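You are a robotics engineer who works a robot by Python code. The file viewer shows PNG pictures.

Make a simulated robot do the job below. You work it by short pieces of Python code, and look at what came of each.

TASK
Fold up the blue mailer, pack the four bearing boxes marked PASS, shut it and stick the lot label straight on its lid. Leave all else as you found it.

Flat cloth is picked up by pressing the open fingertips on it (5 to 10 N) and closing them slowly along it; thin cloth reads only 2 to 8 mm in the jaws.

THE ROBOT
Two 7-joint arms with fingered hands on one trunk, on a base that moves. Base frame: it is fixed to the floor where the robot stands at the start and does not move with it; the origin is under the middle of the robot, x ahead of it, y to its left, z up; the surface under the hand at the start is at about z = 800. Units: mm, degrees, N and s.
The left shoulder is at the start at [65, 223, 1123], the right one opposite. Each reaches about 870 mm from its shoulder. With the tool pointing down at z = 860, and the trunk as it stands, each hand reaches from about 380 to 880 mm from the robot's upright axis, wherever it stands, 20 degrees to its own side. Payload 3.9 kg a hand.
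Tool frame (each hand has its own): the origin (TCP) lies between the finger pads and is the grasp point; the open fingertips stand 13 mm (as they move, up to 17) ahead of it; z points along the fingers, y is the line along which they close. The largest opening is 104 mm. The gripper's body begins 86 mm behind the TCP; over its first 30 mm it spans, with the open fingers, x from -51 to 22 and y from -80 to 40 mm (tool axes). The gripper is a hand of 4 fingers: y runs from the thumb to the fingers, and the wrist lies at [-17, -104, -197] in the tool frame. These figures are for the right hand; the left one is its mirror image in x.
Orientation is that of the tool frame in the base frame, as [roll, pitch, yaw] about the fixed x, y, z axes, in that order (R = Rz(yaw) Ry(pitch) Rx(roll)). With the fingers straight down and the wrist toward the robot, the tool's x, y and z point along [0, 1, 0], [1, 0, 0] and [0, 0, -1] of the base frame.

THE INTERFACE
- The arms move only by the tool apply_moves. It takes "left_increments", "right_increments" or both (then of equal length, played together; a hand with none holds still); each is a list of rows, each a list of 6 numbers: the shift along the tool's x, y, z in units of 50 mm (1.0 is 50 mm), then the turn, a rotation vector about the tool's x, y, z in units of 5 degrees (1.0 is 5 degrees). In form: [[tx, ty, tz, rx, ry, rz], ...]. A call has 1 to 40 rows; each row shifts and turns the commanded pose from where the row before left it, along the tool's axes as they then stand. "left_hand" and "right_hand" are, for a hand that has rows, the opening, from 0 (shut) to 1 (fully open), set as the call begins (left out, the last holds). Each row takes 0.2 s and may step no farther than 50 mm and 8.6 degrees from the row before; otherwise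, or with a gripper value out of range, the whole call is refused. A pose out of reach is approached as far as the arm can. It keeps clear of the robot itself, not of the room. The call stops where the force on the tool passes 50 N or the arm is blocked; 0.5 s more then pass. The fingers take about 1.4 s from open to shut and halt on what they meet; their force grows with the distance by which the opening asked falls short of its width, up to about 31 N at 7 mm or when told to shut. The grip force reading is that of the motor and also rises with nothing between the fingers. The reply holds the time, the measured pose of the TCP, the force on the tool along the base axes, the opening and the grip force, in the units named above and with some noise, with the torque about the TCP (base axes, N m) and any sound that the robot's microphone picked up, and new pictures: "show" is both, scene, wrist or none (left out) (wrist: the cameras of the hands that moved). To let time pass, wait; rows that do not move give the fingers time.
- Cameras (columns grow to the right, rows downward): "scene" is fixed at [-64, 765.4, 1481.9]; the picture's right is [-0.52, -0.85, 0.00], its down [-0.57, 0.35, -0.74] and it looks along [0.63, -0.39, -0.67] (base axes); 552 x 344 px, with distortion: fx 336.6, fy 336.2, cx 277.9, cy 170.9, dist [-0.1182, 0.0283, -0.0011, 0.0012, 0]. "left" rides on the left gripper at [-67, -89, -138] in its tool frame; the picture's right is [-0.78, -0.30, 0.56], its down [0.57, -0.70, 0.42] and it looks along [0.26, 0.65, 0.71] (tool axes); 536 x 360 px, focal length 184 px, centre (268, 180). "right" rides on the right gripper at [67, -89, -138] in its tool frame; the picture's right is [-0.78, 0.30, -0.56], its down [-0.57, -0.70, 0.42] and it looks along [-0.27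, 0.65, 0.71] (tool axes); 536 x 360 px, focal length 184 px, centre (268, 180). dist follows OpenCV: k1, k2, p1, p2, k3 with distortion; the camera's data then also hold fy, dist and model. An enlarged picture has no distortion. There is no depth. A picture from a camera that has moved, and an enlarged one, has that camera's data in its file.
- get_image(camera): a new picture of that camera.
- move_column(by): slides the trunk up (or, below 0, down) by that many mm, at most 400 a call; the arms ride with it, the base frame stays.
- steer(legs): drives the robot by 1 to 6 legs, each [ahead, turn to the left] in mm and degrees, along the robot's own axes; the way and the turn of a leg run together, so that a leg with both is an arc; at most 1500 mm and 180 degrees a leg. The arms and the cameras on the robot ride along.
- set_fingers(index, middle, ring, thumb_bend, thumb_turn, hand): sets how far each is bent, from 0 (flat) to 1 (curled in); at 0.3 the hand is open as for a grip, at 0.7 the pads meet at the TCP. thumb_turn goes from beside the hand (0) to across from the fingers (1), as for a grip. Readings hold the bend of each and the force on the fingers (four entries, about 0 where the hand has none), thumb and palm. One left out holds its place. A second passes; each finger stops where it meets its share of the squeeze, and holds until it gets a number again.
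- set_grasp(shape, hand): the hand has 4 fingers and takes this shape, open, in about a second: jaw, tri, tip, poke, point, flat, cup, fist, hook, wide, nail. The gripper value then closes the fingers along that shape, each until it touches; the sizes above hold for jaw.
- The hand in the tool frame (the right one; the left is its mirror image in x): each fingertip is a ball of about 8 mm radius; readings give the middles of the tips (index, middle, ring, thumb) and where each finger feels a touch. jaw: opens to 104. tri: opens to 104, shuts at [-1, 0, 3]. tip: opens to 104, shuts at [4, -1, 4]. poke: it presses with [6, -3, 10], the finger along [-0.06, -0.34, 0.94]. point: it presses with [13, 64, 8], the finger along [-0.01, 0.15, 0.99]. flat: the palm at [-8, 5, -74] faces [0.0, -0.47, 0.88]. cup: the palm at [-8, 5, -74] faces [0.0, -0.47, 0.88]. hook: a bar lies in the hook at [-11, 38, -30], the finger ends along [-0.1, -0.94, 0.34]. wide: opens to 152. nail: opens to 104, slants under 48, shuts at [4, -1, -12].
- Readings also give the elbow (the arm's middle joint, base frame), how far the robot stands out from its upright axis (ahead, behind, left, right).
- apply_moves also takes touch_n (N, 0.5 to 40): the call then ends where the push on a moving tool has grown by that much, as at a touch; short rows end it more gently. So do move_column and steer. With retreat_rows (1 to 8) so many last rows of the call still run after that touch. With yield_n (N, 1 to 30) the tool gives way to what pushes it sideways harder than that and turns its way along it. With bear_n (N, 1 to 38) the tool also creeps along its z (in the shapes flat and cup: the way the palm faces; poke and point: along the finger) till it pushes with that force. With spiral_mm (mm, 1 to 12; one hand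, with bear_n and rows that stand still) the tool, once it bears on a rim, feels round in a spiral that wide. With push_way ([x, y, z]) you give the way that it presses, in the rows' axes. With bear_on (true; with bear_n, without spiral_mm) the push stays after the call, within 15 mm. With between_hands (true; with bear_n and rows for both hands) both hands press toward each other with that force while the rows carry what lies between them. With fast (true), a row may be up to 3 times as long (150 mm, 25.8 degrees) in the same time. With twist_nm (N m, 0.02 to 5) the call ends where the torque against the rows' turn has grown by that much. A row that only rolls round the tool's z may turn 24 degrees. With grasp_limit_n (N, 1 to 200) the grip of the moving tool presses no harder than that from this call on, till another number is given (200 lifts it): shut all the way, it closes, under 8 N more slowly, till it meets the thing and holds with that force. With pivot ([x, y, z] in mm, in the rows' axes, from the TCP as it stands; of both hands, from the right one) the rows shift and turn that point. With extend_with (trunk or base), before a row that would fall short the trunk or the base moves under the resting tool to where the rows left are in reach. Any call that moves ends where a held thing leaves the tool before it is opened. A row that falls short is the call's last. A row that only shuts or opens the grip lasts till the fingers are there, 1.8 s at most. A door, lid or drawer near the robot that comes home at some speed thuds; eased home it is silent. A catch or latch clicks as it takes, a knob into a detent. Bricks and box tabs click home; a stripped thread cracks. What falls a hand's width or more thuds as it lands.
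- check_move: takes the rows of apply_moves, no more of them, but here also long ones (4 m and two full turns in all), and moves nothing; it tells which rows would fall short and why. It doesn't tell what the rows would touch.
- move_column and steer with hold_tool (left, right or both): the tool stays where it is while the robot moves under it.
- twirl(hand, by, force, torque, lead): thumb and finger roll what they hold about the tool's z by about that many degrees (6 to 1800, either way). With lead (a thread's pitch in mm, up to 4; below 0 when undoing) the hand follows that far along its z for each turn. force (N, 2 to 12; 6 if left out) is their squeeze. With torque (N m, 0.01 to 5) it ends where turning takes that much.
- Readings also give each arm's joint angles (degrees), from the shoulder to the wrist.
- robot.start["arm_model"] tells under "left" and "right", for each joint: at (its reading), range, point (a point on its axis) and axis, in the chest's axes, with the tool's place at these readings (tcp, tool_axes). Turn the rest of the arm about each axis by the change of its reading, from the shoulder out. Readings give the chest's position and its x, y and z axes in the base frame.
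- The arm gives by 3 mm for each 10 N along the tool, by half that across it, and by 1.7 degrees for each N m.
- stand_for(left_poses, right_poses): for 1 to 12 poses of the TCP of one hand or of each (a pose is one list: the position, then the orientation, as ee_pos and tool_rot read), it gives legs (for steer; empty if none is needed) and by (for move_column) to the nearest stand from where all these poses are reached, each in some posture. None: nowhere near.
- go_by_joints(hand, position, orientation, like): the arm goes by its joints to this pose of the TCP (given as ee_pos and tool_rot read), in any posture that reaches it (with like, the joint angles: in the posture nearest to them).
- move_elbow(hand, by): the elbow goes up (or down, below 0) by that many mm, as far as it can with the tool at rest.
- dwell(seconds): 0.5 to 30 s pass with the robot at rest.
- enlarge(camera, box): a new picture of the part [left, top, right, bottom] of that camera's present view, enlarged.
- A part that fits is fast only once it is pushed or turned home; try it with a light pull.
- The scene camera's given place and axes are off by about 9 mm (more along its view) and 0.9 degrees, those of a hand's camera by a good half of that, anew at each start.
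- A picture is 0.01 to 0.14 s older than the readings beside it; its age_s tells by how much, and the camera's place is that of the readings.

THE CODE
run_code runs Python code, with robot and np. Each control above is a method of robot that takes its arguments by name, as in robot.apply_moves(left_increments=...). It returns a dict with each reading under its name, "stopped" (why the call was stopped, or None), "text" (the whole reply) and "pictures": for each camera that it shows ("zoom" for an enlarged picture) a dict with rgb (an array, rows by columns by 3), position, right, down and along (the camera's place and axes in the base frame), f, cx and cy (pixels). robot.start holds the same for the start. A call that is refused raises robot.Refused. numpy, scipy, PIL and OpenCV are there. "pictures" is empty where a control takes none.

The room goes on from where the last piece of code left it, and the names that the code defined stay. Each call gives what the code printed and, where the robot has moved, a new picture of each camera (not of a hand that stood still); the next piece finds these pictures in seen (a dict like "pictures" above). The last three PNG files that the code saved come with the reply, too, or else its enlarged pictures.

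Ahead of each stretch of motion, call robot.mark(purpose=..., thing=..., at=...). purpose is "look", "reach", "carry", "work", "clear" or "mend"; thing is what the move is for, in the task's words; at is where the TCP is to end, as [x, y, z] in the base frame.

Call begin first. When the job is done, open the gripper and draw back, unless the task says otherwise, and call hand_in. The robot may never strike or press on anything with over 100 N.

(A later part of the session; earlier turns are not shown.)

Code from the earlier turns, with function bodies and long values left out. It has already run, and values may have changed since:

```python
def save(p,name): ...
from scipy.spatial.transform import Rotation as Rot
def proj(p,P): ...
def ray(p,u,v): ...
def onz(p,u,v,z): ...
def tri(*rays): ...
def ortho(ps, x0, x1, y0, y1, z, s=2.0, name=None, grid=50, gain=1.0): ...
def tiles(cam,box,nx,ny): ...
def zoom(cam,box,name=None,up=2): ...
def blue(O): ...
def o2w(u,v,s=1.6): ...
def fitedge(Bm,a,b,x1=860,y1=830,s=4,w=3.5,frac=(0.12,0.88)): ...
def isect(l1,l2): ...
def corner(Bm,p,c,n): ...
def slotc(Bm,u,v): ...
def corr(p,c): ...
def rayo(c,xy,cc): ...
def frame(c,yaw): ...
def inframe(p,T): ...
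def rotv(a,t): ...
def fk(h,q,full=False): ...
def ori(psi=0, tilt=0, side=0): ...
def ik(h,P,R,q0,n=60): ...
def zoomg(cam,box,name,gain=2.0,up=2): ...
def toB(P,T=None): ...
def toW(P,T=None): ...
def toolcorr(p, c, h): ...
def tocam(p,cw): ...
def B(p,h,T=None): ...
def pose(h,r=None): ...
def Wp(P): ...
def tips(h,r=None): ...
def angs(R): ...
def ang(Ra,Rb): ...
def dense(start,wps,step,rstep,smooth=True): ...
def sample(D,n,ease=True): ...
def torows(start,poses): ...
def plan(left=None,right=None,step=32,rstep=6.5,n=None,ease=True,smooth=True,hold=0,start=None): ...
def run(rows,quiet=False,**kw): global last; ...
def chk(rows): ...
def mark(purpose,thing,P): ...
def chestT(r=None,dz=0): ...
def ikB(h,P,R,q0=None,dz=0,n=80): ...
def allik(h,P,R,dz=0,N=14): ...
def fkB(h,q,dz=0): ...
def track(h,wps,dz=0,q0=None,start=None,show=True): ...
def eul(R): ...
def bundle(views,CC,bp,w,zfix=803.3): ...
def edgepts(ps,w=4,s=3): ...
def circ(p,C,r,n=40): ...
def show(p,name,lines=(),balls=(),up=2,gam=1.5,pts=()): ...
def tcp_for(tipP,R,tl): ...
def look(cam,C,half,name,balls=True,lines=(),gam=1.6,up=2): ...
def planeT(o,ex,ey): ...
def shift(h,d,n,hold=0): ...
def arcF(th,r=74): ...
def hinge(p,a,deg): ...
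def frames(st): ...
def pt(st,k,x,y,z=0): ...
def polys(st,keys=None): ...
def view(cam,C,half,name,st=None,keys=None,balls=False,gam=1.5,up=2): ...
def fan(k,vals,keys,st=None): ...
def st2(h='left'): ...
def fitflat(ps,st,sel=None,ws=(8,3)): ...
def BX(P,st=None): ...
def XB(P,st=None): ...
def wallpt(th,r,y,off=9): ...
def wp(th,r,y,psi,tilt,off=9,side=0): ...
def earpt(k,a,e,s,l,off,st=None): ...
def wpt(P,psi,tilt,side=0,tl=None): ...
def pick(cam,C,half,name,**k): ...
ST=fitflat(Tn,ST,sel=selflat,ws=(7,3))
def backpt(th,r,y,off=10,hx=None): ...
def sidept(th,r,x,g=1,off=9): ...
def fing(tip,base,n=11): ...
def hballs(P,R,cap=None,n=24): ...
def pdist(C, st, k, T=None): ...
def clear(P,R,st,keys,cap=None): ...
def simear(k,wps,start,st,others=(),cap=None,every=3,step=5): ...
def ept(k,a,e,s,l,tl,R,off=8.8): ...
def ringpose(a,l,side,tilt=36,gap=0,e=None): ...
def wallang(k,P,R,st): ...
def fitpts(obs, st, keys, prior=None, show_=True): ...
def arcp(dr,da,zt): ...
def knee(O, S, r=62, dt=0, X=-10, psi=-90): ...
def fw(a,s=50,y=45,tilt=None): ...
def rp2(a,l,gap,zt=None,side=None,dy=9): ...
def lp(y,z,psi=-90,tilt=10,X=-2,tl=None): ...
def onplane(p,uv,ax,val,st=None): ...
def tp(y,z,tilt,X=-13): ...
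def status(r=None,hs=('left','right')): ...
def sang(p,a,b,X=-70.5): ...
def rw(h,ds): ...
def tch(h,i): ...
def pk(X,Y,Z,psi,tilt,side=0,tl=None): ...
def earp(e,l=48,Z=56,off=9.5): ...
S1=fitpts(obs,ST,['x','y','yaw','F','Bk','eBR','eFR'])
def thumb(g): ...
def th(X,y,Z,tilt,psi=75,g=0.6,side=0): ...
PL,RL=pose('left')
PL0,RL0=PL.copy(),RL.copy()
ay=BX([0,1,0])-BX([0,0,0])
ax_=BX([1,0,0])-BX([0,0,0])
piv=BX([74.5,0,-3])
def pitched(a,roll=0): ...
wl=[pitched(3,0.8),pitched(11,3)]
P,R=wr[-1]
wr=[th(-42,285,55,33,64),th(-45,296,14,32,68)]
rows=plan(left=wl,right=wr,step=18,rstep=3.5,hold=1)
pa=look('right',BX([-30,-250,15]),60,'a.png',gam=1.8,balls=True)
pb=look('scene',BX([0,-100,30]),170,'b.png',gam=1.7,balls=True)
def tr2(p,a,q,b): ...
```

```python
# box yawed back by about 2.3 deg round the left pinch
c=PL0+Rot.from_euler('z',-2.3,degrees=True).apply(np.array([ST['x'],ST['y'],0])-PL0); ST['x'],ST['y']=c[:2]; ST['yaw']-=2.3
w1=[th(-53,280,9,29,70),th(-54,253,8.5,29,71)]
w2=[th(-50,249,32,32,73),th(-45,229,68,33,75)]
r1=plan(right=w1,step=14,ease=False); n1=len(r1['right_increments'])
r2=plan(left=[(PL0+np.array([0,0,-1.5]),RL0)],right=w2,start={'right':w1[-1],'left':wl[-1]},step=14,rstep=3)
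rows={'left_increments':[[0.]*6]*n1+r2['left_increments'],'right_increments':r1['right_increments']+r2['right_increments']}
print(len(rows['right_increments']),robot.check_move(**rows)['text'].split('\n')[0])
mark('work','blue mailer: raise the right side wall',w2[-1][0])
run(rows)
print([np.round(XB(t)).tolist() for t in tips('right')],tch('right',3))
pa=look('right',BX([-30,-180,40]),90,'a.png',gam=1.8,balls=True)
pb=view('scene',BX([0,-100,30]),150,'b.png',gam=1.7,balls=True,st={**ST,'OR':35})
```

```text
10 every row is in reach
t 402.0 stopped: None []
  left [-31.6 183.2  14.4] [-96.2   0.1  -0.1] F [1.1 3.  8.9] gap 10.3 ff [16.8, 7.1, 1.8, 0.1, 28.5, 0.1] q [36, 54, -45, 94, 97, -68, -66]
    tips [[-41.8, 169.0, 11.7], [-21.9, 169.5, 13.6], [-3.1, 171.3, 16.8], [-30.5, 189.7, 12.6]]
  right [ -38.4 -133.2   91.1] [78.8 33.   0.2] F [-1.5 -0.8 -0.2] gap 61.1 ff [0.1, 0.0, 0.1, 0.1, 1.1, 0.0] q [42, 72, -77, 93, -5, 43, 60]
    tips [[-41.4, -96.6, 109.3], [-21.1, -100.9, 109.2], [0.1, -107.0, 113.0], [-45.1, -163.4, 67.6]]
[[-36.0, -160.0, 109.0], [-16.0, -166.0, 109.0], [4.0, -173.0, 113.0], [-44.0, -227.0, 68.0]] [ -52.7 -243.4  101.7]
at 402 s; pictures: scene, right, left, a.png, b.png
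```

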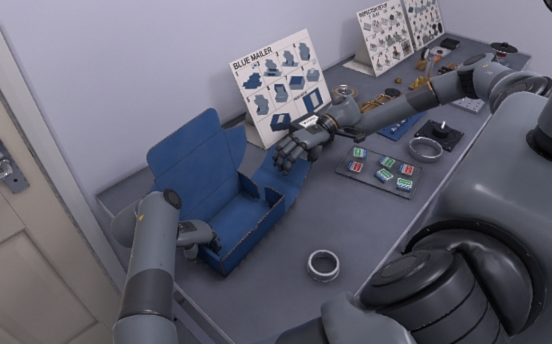

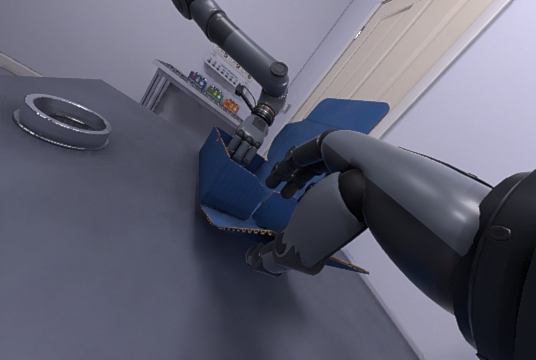

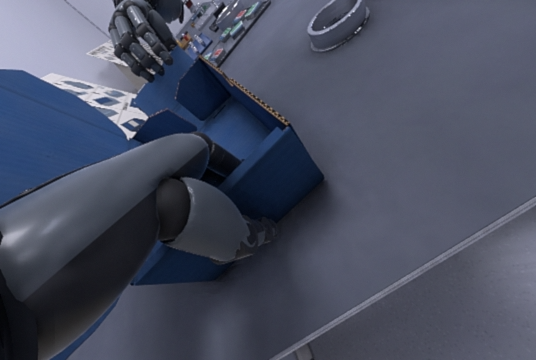

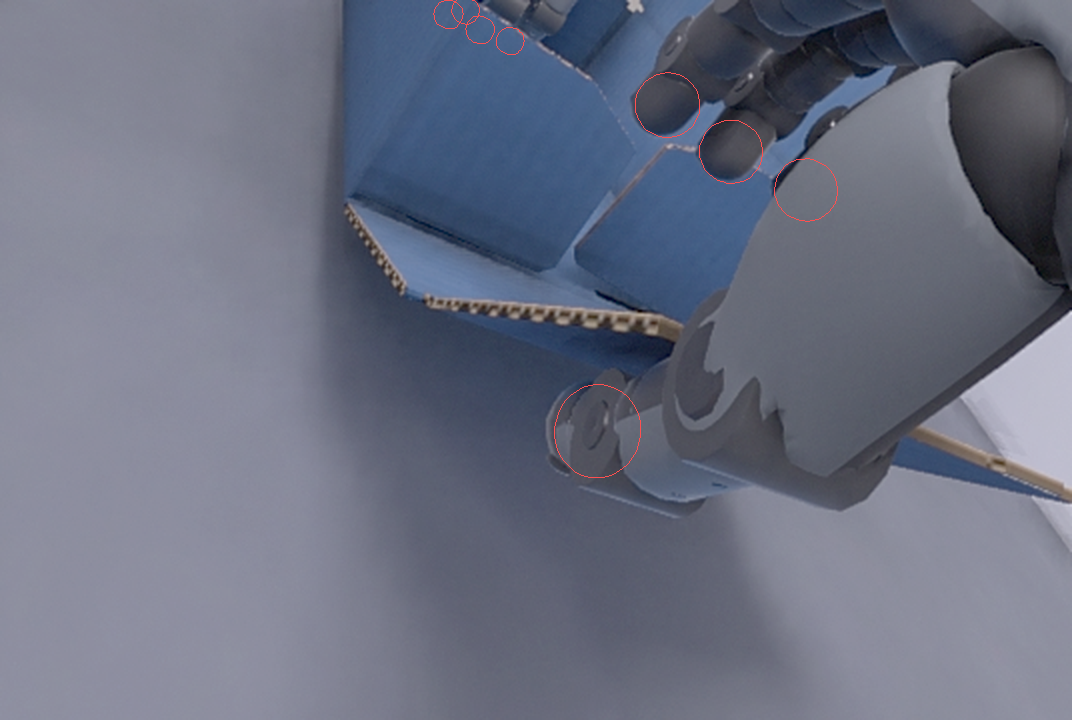

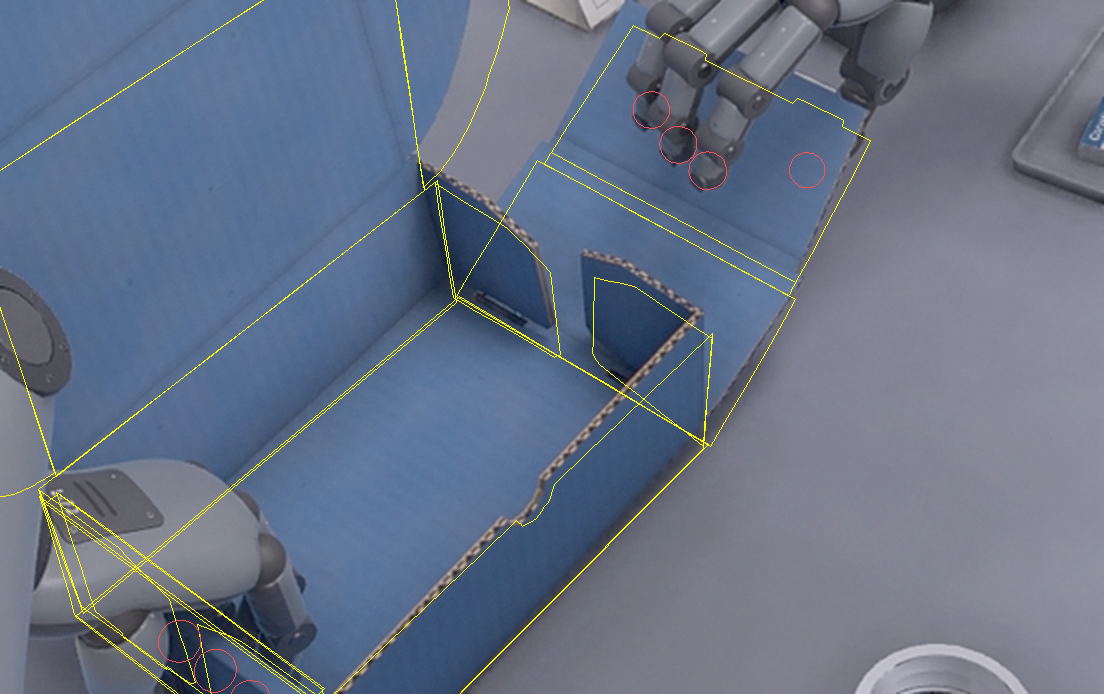

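```python
def kn(O,phi,r=40,tilt=None,X=-30,psi=90):
    st={**ST,'OR':O,'SR':phi/2,'IR':phi/2}; P=pt(st,'IR',X,-(196+r),-0.75)
    return (P,ori(psi+ST['yaw'],90-(O+phi) if tilt is None else tilt))
print(XB(pose('right')[0]))
for a in [(44,12),(50,12),(70,15),(86,25),(88,48)]: print(a,np.round(XB(kn(*a)[0])))
w0=[kn(47,12,tilt=30,X=-34,psi=86)]
r0=plan(right=w0,n=4,hold=1)
w=[kn(68,14,tilt=10,X=-34,psi=87),kn(86,24,tilt=-14,X=-34,psi=87),kn(87,48,tilt=-30,X=-34,psi=87)]
r1=plan(right=w,start={'right':w0[-1]},step=16,rstep=6)
print(len(r1['right_increments']),robot.check_move(right_increments=r0['right_increments']+r1['right_increments'])['text'].split('\n')[0])
```

```text
[ -35.68585455 -196.92322479   91.0649584 ]
(44, 12) [ -30. -196.   90.]
(50, 12) [ -30. -186.   98.]
(70, 15) [ -30. -146.  116.]
(86, 25) [ -30. -105.  118.]
(88, 48) [-30. -87. 108.]
12 every row is in reach
at 402 s; pictures: scene
```

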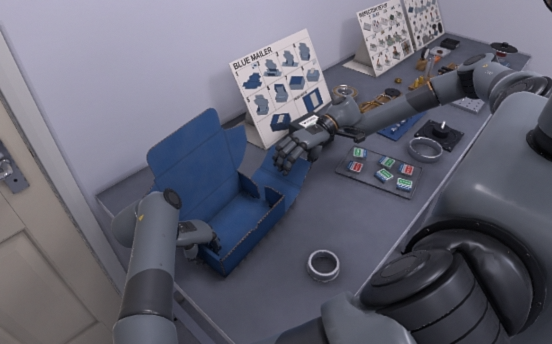

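```python
r1=plan(right=w[:2],start={'right':w0[-1]},step=16,rstep=6)
rows={'right_increments':r0['right_increments']+r1['right_increments']}
mark('work','blue mailer: raise the right side wall',w[1][0])
run(rows,right_hand=0.0,grasp_limit_n=200); status(hs=('left',))
print([np.round(XB(t)).tolist() for t in tips('right')],[tch('right',i) for i in range(4)])
pa=look('right',BX([-40,-120,50]),70,'a.png',gam=1.8,balls=False)
pb=view('scene',BX([0,-60,50]),150,'b.png',gam=1.7,balls=False,st={**ST,'OR':86,'SR':12,'IR':12})
```

```text
t 405.3 stopped: None []
  right [-42.3 -43.7 117.5] [ 90.7 -14.1   0.1] F [-1.5 -0.6  0.8] gap 0.0 ff [15.6, 7.8, 1.8, 0.0, 25.6, 0.0] q [96, 52, -112, 89, -50, 44, 122]
    tips [[-47.8, -48.0, 116.7], [-30.8, -45.8, 115.2], [-13.4, -44.0, 118.6], [-42.0, -60.3, 120.0]]
t 405.3 stopped: None []
  left [-30.6 181.8  15.1] [-96.2   0.1   0. ] F [1.7 1.7 7. ] gap 9.8 ff [17.1, 7.0, 2.4, 0.1, 27.3, 0.0] q [36, 54, -45, 94, 97, -68, -66]
    tips [[-40.8, 167.6, 12.4], [-21.0, 168.2, 14.3], [-2.2, 169.9, 17.6], [-29.6, 188.3, 13.3]]
[[-39.0, -111.0, 117.0], [-22.0, -110.0, 115.0], [-5.0, -110.0, 119.0], [-34.0, -124.0, 120.0]] [array([ -39.7, -116. ,  117.7]), array([ -21.8, -116.4,  116.4]), array([  -3.8, -115.4,  119.1]), array([ -33.6, -119.3,  119.1])]
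at 405 s; pictures: scene, right, a.png, b.png
```

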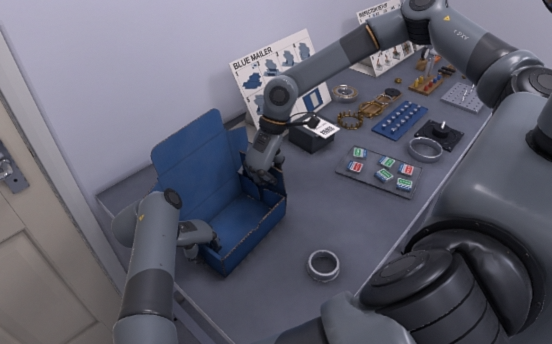

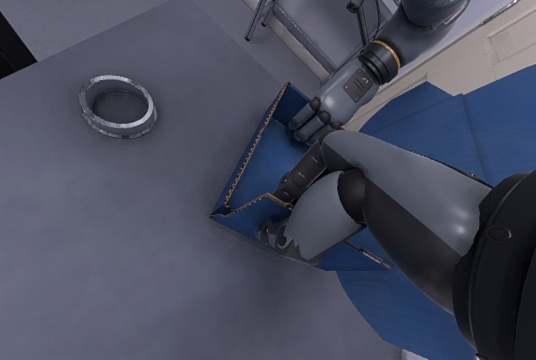

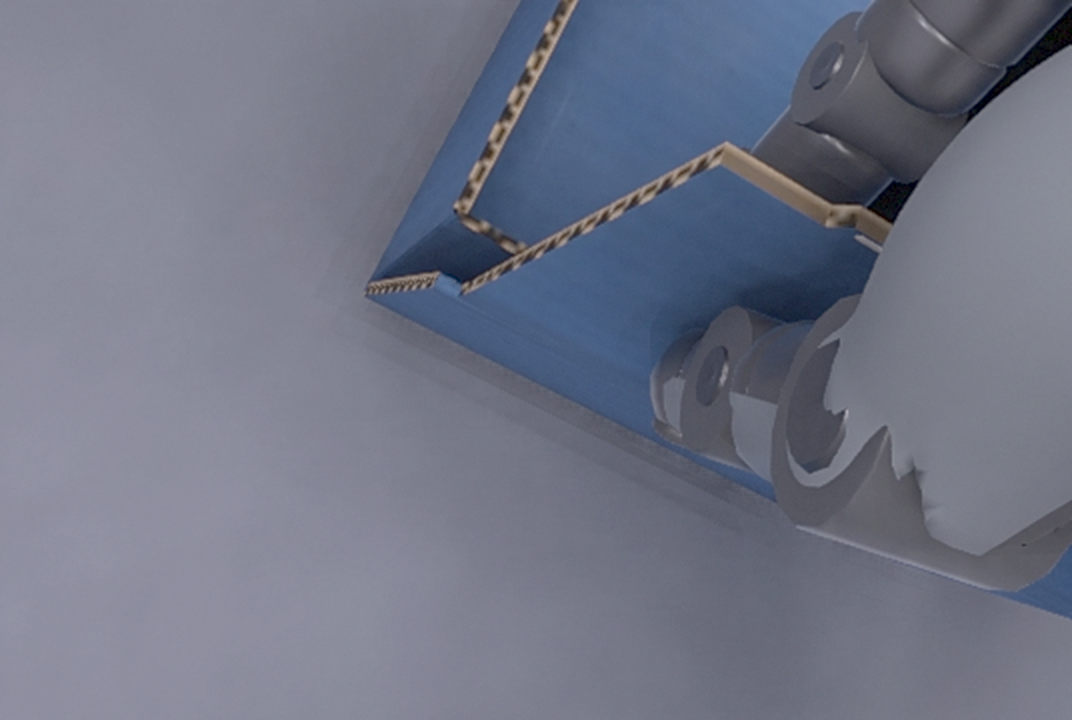

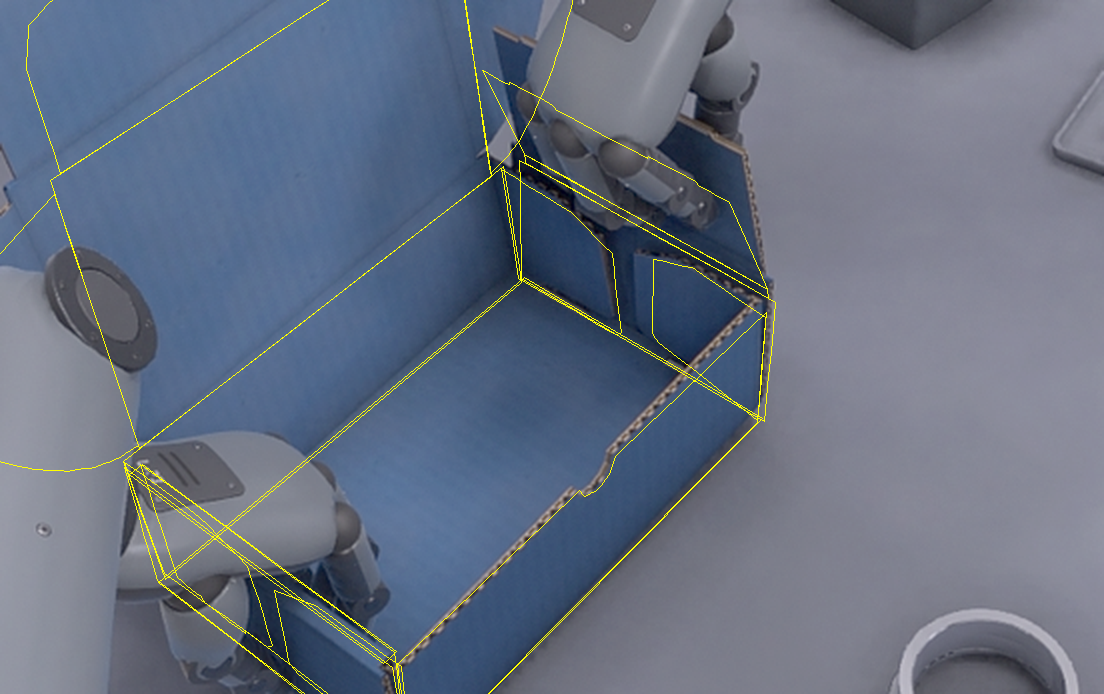

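```python
P,R=kn(88,52,tilt=-29,X=-34,psi=87); P=P+R@np.array([0,10,0.]); print(XB(P))
Pm,Rm=kn(88,34,tilt=-21,X=-34,psi=87); Pm=Pm+Rm@np.array([0,10,0.])
rows=plan(right=[(Pm,Rm),(P,R)],start={'right':w[1]},step=12,rstep=5)
print(len(rows['right_increments']),robot.check_move(**rows)['text'].split('\n')[0])
run(rows); status(hs=('left',)); cmdR=(P,R)
print([np.round(XB(t)).tolist() for t in tips('right')],[tch('right',i) for i in range(4)])
pa=look('right',BX([-60,-110,70]),40,'a.png',gam=1.8,balls=False)
pb=view('scene',BX([0,-60,50]),150,'b.png',gam=1.7,balls=False,st={**ST,'OR':88,'SR':26,'IR':26})
pc=look('left',BX([-40,-110,70]),70,'c.png',gam=1.8,balls=False)
```

```text
[-33.71225941 -76.00180812 101.0328411 ]
5 every row is in reach
t 406.6 stopped: None []
  right [-43.8 -18.   99.8] [ 90.7 -29.5   0.1] F [-2.2 -9.2  2.8] gap 0.0 ff [15.5, 6.5, 1.0, 0.1, 31.0, 0.0] q [103, 35, -118, 80, -54, 50, 135]
    tips [[-49.3, -22.4, 100.1], [-32.3, -20.6, 98.2], [-15.0, -17.1, 100.0], [-43.5, -33.4, 106.6]]
t 406.6 stopped: None []
  left [-30.7 181.7  15. ] [-96.2  -0.   -0.1] F [2.4 3.2 6.5] gap 9.8 ff [16.7, 6.5, 2.1, 0.0, 28.0, 0.0] q [36, 54, -45, 94, 97, -68, -66]
    tips [[-40.9, 167.5, 12.3], [-21.3, 169.2, 13.2], [-2.2, 169.8, 17.4], [-29.7, 188.2, 13.2]]
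[[-39.0, -86.0, 100.0], [-22.0, -85.0, 98.0], [-4.0, -83.0, 100.0], [-34.0, -97.0, 107.0]] [array([-39.6, -89. , 103.1]), array([-23.1, -90.4, 102.4]), array([ -3.4, -87.4, 104.4]), array([-33.9, -93.3, 103. ])]
at 407 s; pictures: scene, right, a.png, b.png, c.png
```

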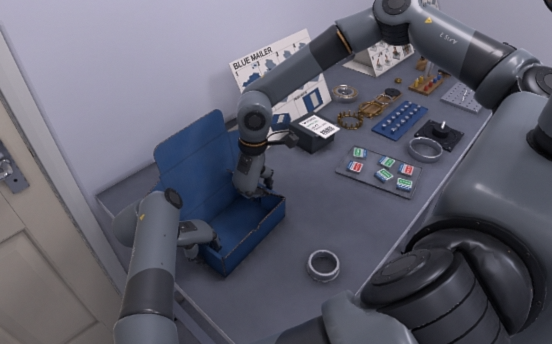

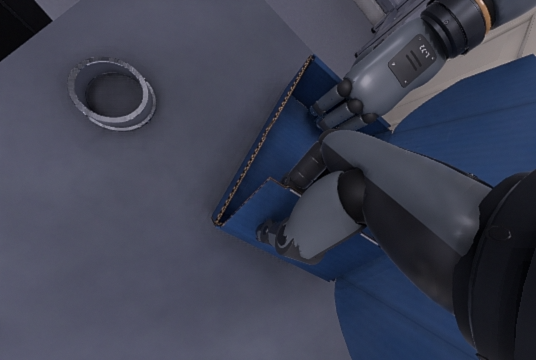

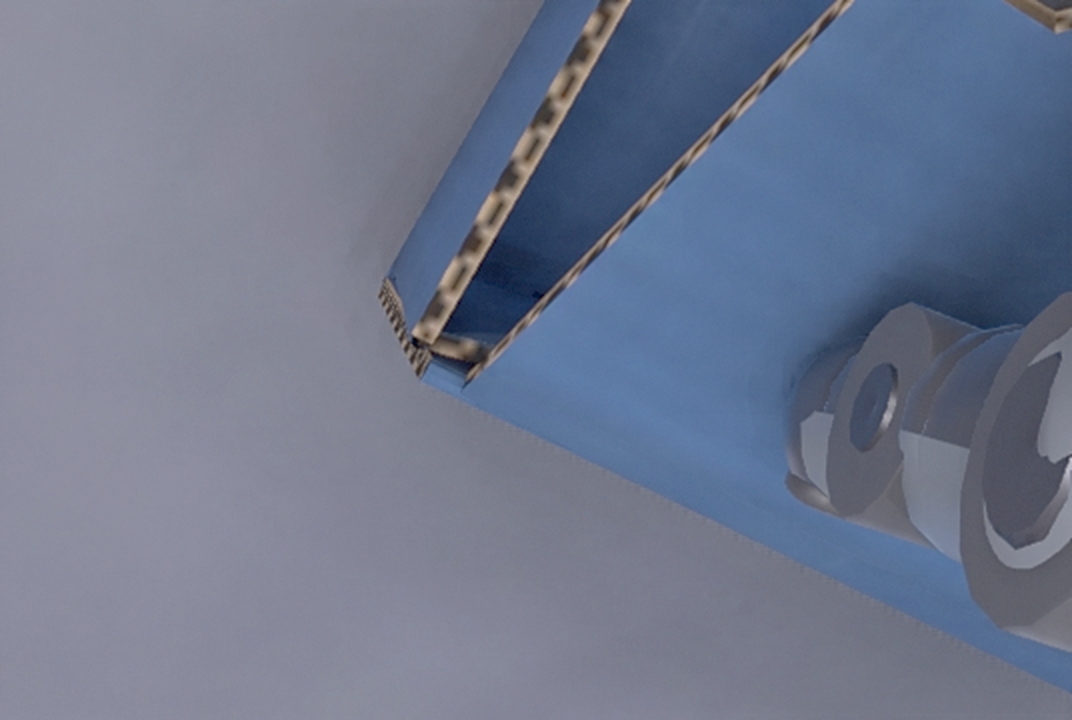

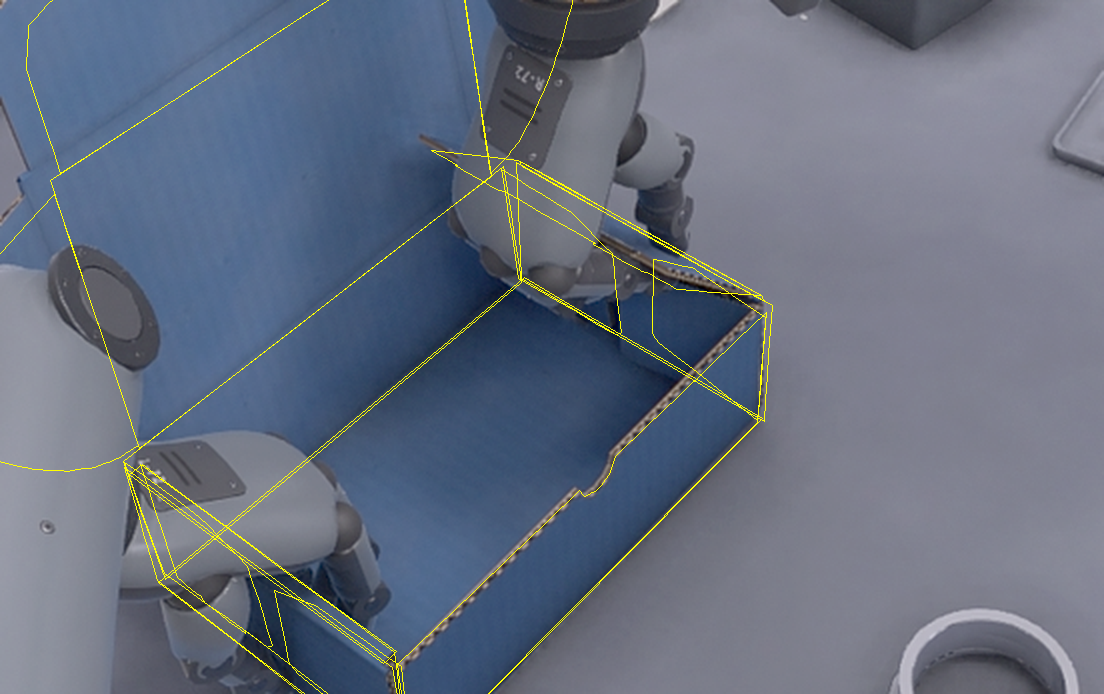

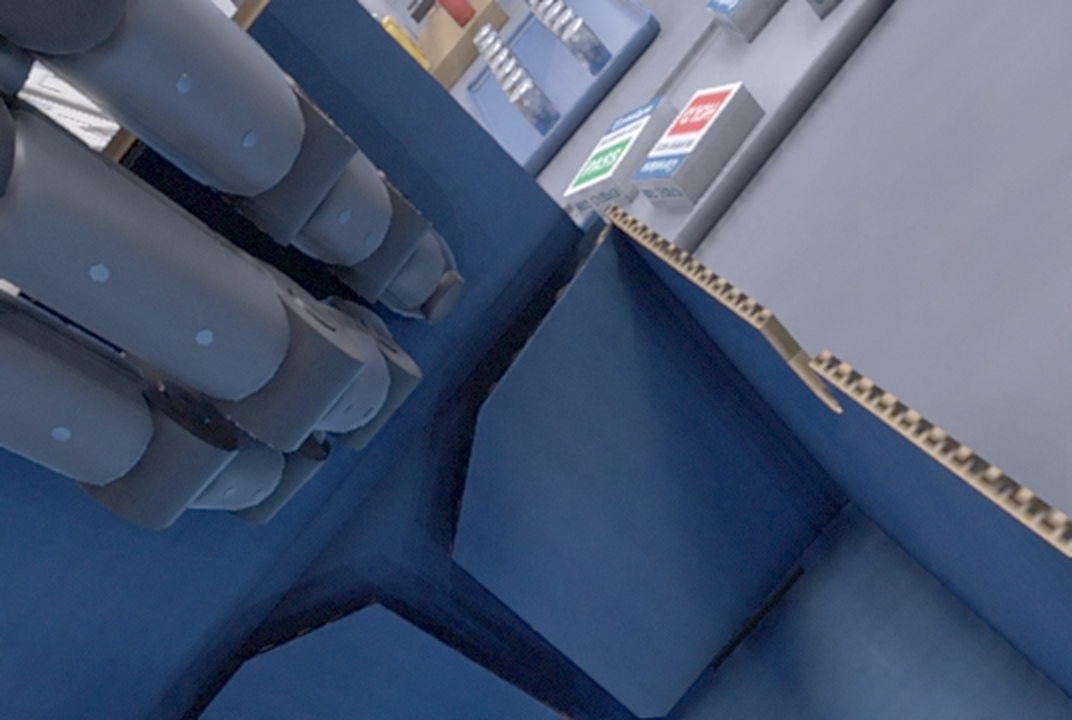

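```python
stt={**ST,'OR':90,'SR':21,'IR':21,'eFR':90,'eBR':93}
pb=view('scene',BX([-15,-100,35]),55,'b.png',gam=2.0,st=stt,keys=['eFR','eBR','F','base'])
pc2=view('left',BX([-20,-105,35]),60,'c.png',gam=2.0,st=stt,keys=['eFR','eBR','F','base'])
obs=[(pc,(610,210),'F',(-147,-112)),(pc,(848,502),'F',(-74.5,-110.5)),(pc,(480,410),'eFR',(-142,-157,0)),(pc,(452,555),'eFR',(-129.5,-181.2,0)),(pc,(378,602),'eBR',(129.5,-181.2,0)),(pc,(243,660),'eBR',(142,-157,0))]
S2=fitpts(obs,stt,['x','y','yaw','eFR','eBR','F'],prior={'x':0.5,'y':0.5,'yaw':1,'F':0.5})
```

```text
{'x': -15.2, 'y': 64.8, 'yaw': 8.4, 'eFR': 99.4, 'eBR': 84.3, 'F': 85.4} res [2.1 2.3 0.4 0.4 1.1 3.1]
at 407 s; pictures: b.png, c.png
```

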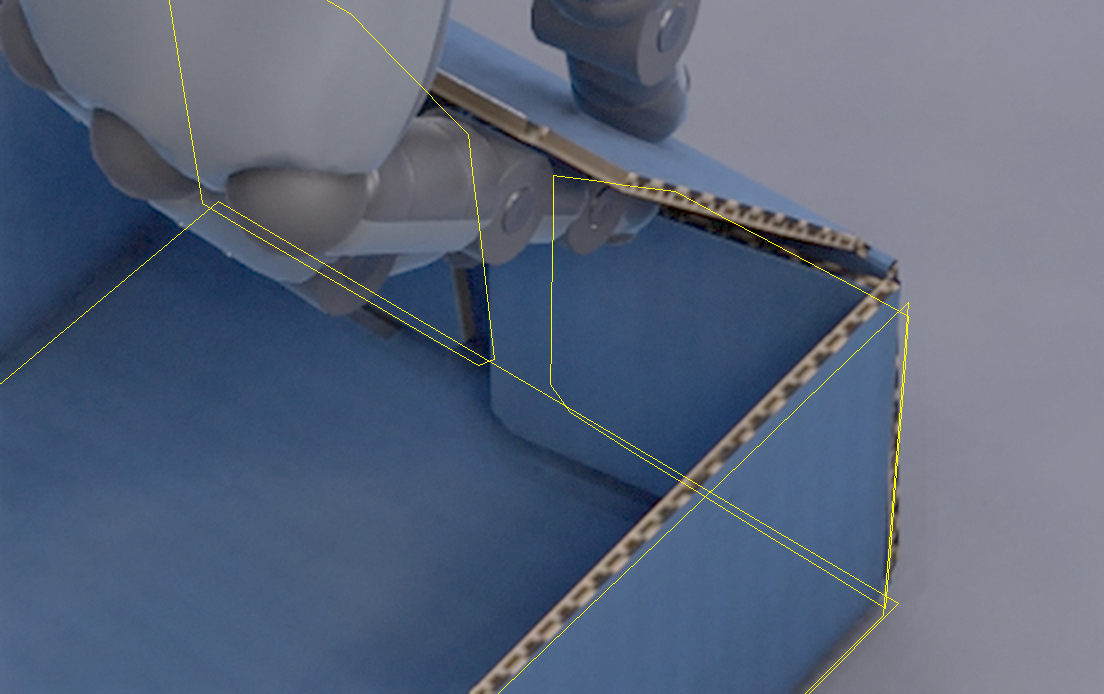

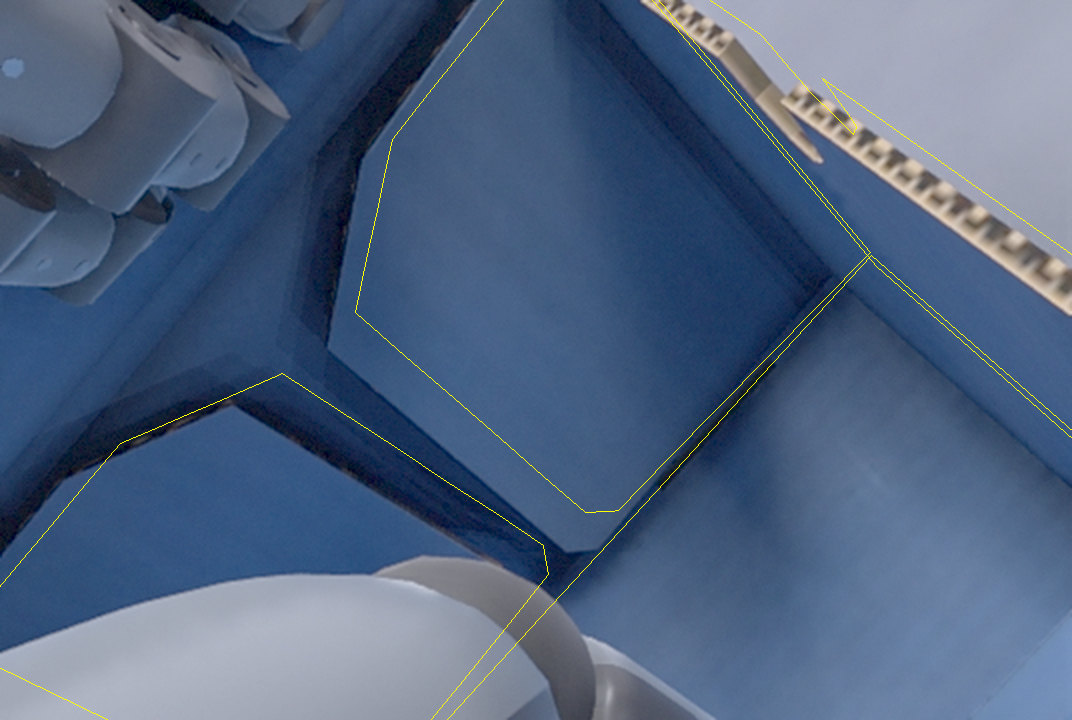

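```python
g=0.42
w=[th(-34,122,124,-17,87,g),th(-34,160,131,3,86,g),th(-33,203,139,24,84,g),th(-30,246,128,41,82,g),th(-28,268,108,45,82,g)]
rows=plan(right=w,start={'right':cmdR},step=26,rstep=7)
print(len(rows['right_increments']),robot.check_move(**rows)['text'].split('\n')[0])
mark('reach','blue mailer: outer face of the right inner wall',w[-1][0])
run(rows,right_hand=g); status(hs=('left',)); cmdR=w[-1]
print([np.round(XB(t)).tolist() for t in tips('right')])
stt={**ST,'OR':45,'SR':10,'IR':10}
pa=view('right',BX([-30,-150,60]),90,'a.png',gam=1.8,st=stt,keys=['OR','IR','F','eFR'])
pb=view('scene',BX([0,-80,50]),150,'b.png',gam=1.7,st=stt,keys=['OR','IR','F','eFR','eBR','Bk'])
pc=look('left',BX([-40,-130,70]),90,'c.png',gam=1.8,balls=False)
```

```text
13 every row is in reach
t 409.8 stopped: None []
  right [ -25.7 -185.4  131. ] [86.  44.9  0.1] F [-0.2 -0.3 -0.1] gap 42.7 ff [0.0, 0.0, 0.1, 0.1, 0.1, 0.1] q [44, 70, -77, 79, 2, 67, 55]
    tips [[-33.4, -160.6, 148.8], [-12.9, -162.8, 148.7], [7.5, -166.4, 152.0], [-27.0, -204.3, 106.6]]
t 409.8 stopped: None []
  left [-30.5 181.8  15. ] [-96.2   0.1  -0.1] F [2.6 0.8 7. ] gap 9.8 ff [16.3, 6.6, 2.3, 0.0, 25.3, 0.0] q [36, 54, -45, 94, 97, -68, -66]
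    tips [[-40.7, 167.6, 12.3], [-21.1, 169.3, 13.3], [-2.1, 169.9, 17.4], [-29.5, 188.3, 13.2]]
[[-33.0, -225.0, 149.0], [-12.0, -228.0, 149.0], [8.0, -233.0, 152.0], [-29.0, -269.0, 107.0]]
at 410 s; pictures: scene, right, a.png, b.png, c.png
```

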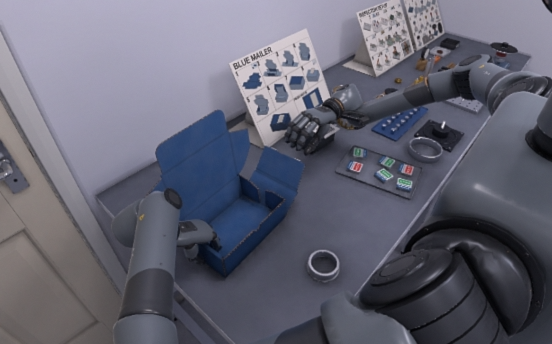

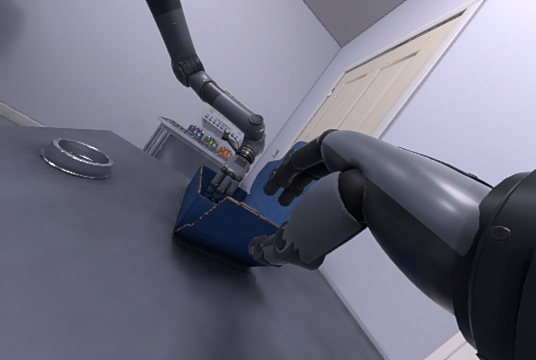

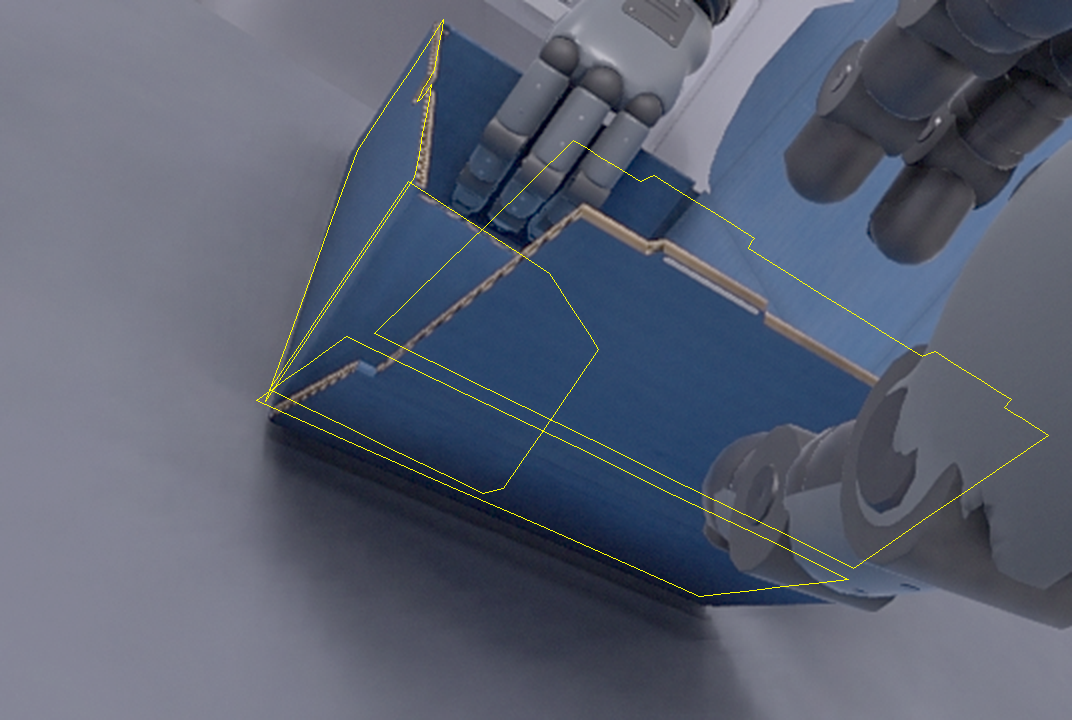

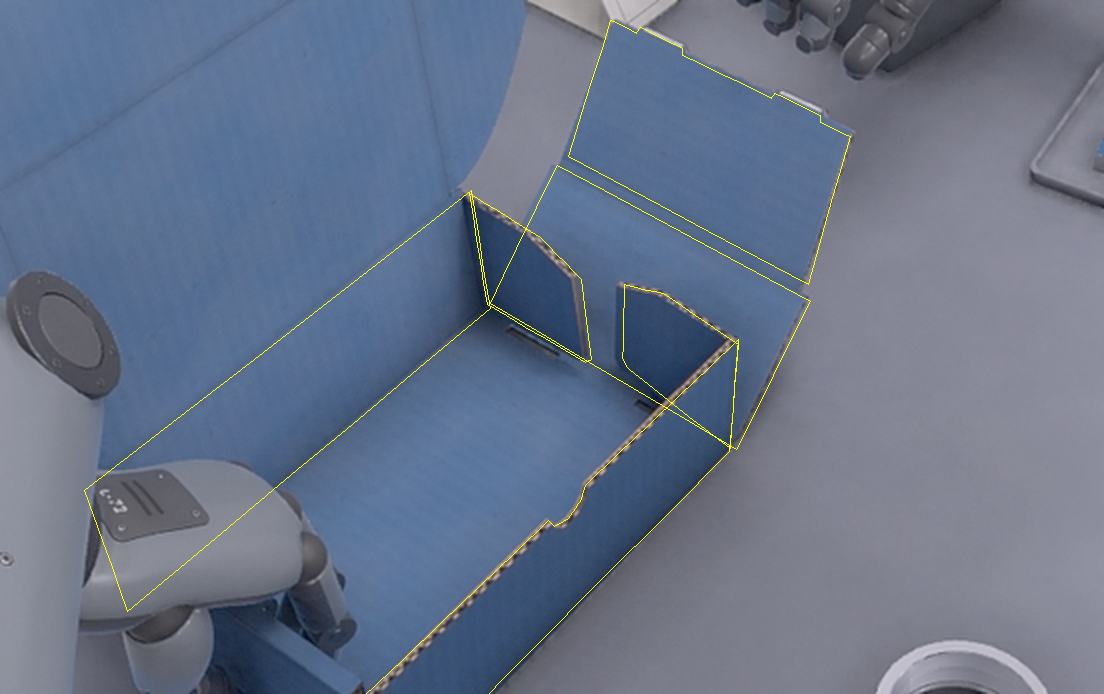

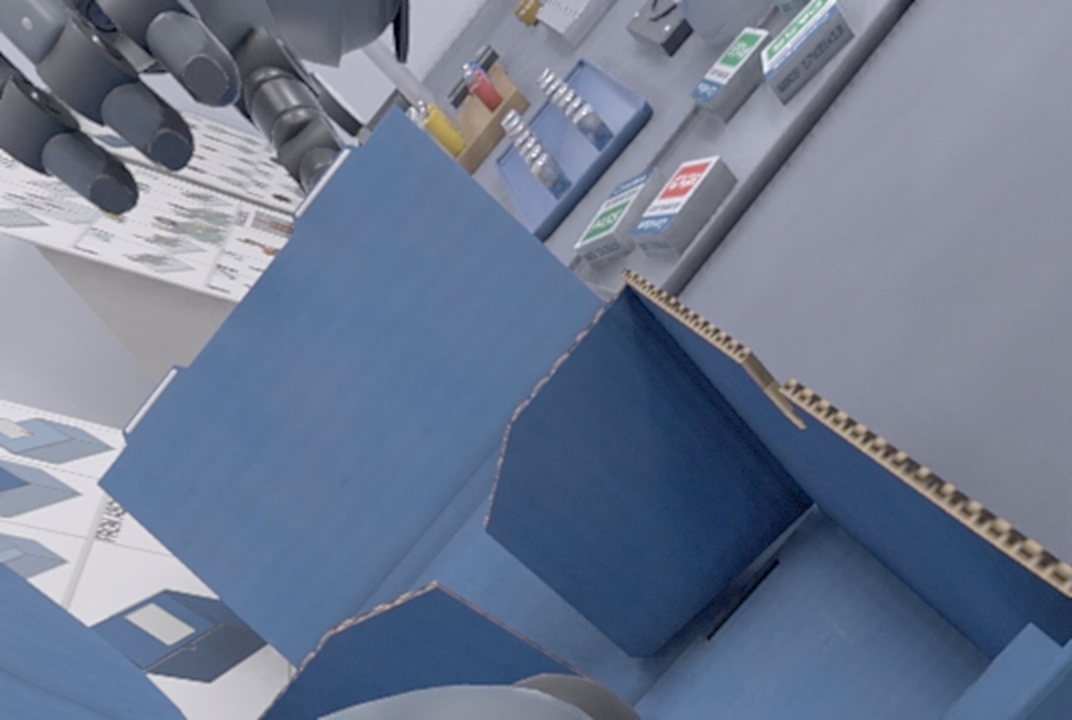

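```python
tr2(pa,(583,207),pb,(852,134)); tr2(pa,(360,364),pb,(811,297)); tr2(pa,(274,413),pb,(738,446)); tr2(pa,(418,187),pb,(736,340))
obs=[(pa,(583,210),'IR',(-67.5,-268)),(pb,(852,134),'IR',(-67.5,-268)),(pb,(611,19),'IR',(67.5,-268)),(pc,(395,105),'IR',(-67.5,-268)),(pc,(101,484),'IR',(67.5,-268)),
     (pa,(359,366),'OR',(-74.5,-189.5)),(pb,(811,297),'OR',(-74.5,-189.5)),(pb,(556,166),'OR',(74.5,-189.5)),(pa,(274,413),'OR',(-74.5,-115)),(pa,(420,187),'F',(-147,-112)),(pb,(736,340),'F',(-147,-112)),(pc,(627,275),'F',(-147,-112)),(pa,(443,22),'F',(-147,112))]
S2=fitpts(obs,{**stt,'SR':7},['x','y','yaw','OR','IR','F'])
```

```text
[ -62.1 -212.5  115.7] [0.5 0.5]
[ -70.9 -172.9   50.3] [1.2 1.2]
[ -71.6 -117.7   -0.7] [2. 2.]
[ -73.3 -113.2   71.8] [0.2 0.2]
{'x': -12.2, 'y': 66.6, 'yaw': 4.6, 'OR': 39.9, 'IR': 13.7, 'F': 86.1} res [0.7 0.9 1.2 1.7 1.8 3.1 2.6 1.7 0.3 1.4 1.4 4.4 0.9]
at 410 s; pictures: none, as the robot has not moved
```

```python
ST.update({k:S2[k] for k in ['x','y','yaw','F']}); ST['eFR']=85
RM=np.array([-11,30,4.])
def fp(X,y,Z,tilt,psi=90):
    R=ori(psi+ST['yaw'],tilt); return (tcp_for(BX([X,-y,Z]),R,RM),R)
w=[fp(-8,234,118,45,83),fp(-4,214,95,45,85),fp(0,176,103,45,87),fp(3,142,110,45,89),fp(3,111,107,45,90),
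   th(-8,127,58,42,90,g),th(-8,126,56,26,90,g),th(-8,126,48,11,90,g)]
for P,R in w: print(np.round(XB(P+R@RM)),np.round(XB(P+R@thumb(g))),'wrist',np.round(P+R@[-17,-104,-197]))
rows=plan(right=w,start={'right':cmdR},step=17,rstep=5)
print(len(rows['right_increments']),robot.check_move(**rows)['text'].split('\n')[0])
mark('work','blue mailer: roll the right inner wall over the ears',w[-1][0])
run(rows); status(hs=('left',)); cmdR=w[-1]
print([np.round(XB(t)).tolist() for t in tips('right')],[tch('right',i) for i in range(4)])
stt={**ST,'OR':89,'SR':58,'IR':58}
pa=view('right',BX([-50,-110,60]),55,'a.png',gam=1.8,st=stt,keys=['OR','IR','F'])
pb=view('scene',BX([0,-80,50]),120,'b.png',gam=1.7,st=stt,keys=['OR','IR','F','Bk'])
pc=look('left',BX([-30,-100,50]),80,'c.png',gam=2,balls=False)
```

```text
[  -8. -234.  118.] [ -24. -276.   77.] wrist [  -5. -404.  165.]
[  -4. -214.   95.] [ -19. -257.   54.] wrist [   5. -384.  142.]
[   0. -176.  103.] [ -13. -219.   62.] wrist [  14. -345.  150.]
[   3. -142.  110.] [  -9. -186.   69.] wrist [  23. -311.  157.]
[   3. -111.  107.] [  -8. -155.   66.] wrist [  25. -279.  154.]
[  3. -81.  97.] [  -8. -127.   58.] wrist [  22. -247.  157.]
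[  3. -71.  81.] [  -8. -126.   56.] wrist [  19. -211.  203.]
[  3. -66.  58.] [  -8. -126.   48.] wrist [  16. -168.  229.]
19 every row is in reach
t 413.9 stopped: None []
  right [-12.9 -31.4  56. ] [94.4 10.9 -0.4] F [-0.9  0.6  3.5] gap 42.9 ff [0.1, 2.5, 0.0, 0.1, 0.1, 0.1] q [71, 50, -100, 76, -24, 42, 81]
    tips [[-24.7, -2.2, 57.2], [-4.4, 0.2, 58.1], [16.4, 0.4, 61.8], [-10.6, -60.6, 46.3]]
t 413.9 stopped: None []
  left [-30.8 181.6  14.9] [-96.2   0.1  -0.1] F [2.  1.1 6.2] gap 9.7 ff [16.4, 6.8, 2.8, 0.0, 26.2, 0.0] q [36, 54, -45, 94, 97, -68, -66]
    tips [[-41.0, 167.5, 12.2], [-21.4, 169.1, 13.2], [-2.3, 169.8, 17.3], [-29.8, 188.2, 13.1]]
[[-18.0, -68.0, 57.0], [2.0, -67.0, 58.0], [23.0, -68.0, 62.0], [-9.0, -127.0, 46.0]] [None, array([  2.3, -66.6,  48.6]), None, None]
at 414 s; pictures: scene, right, a.png, b.png, c.png
```

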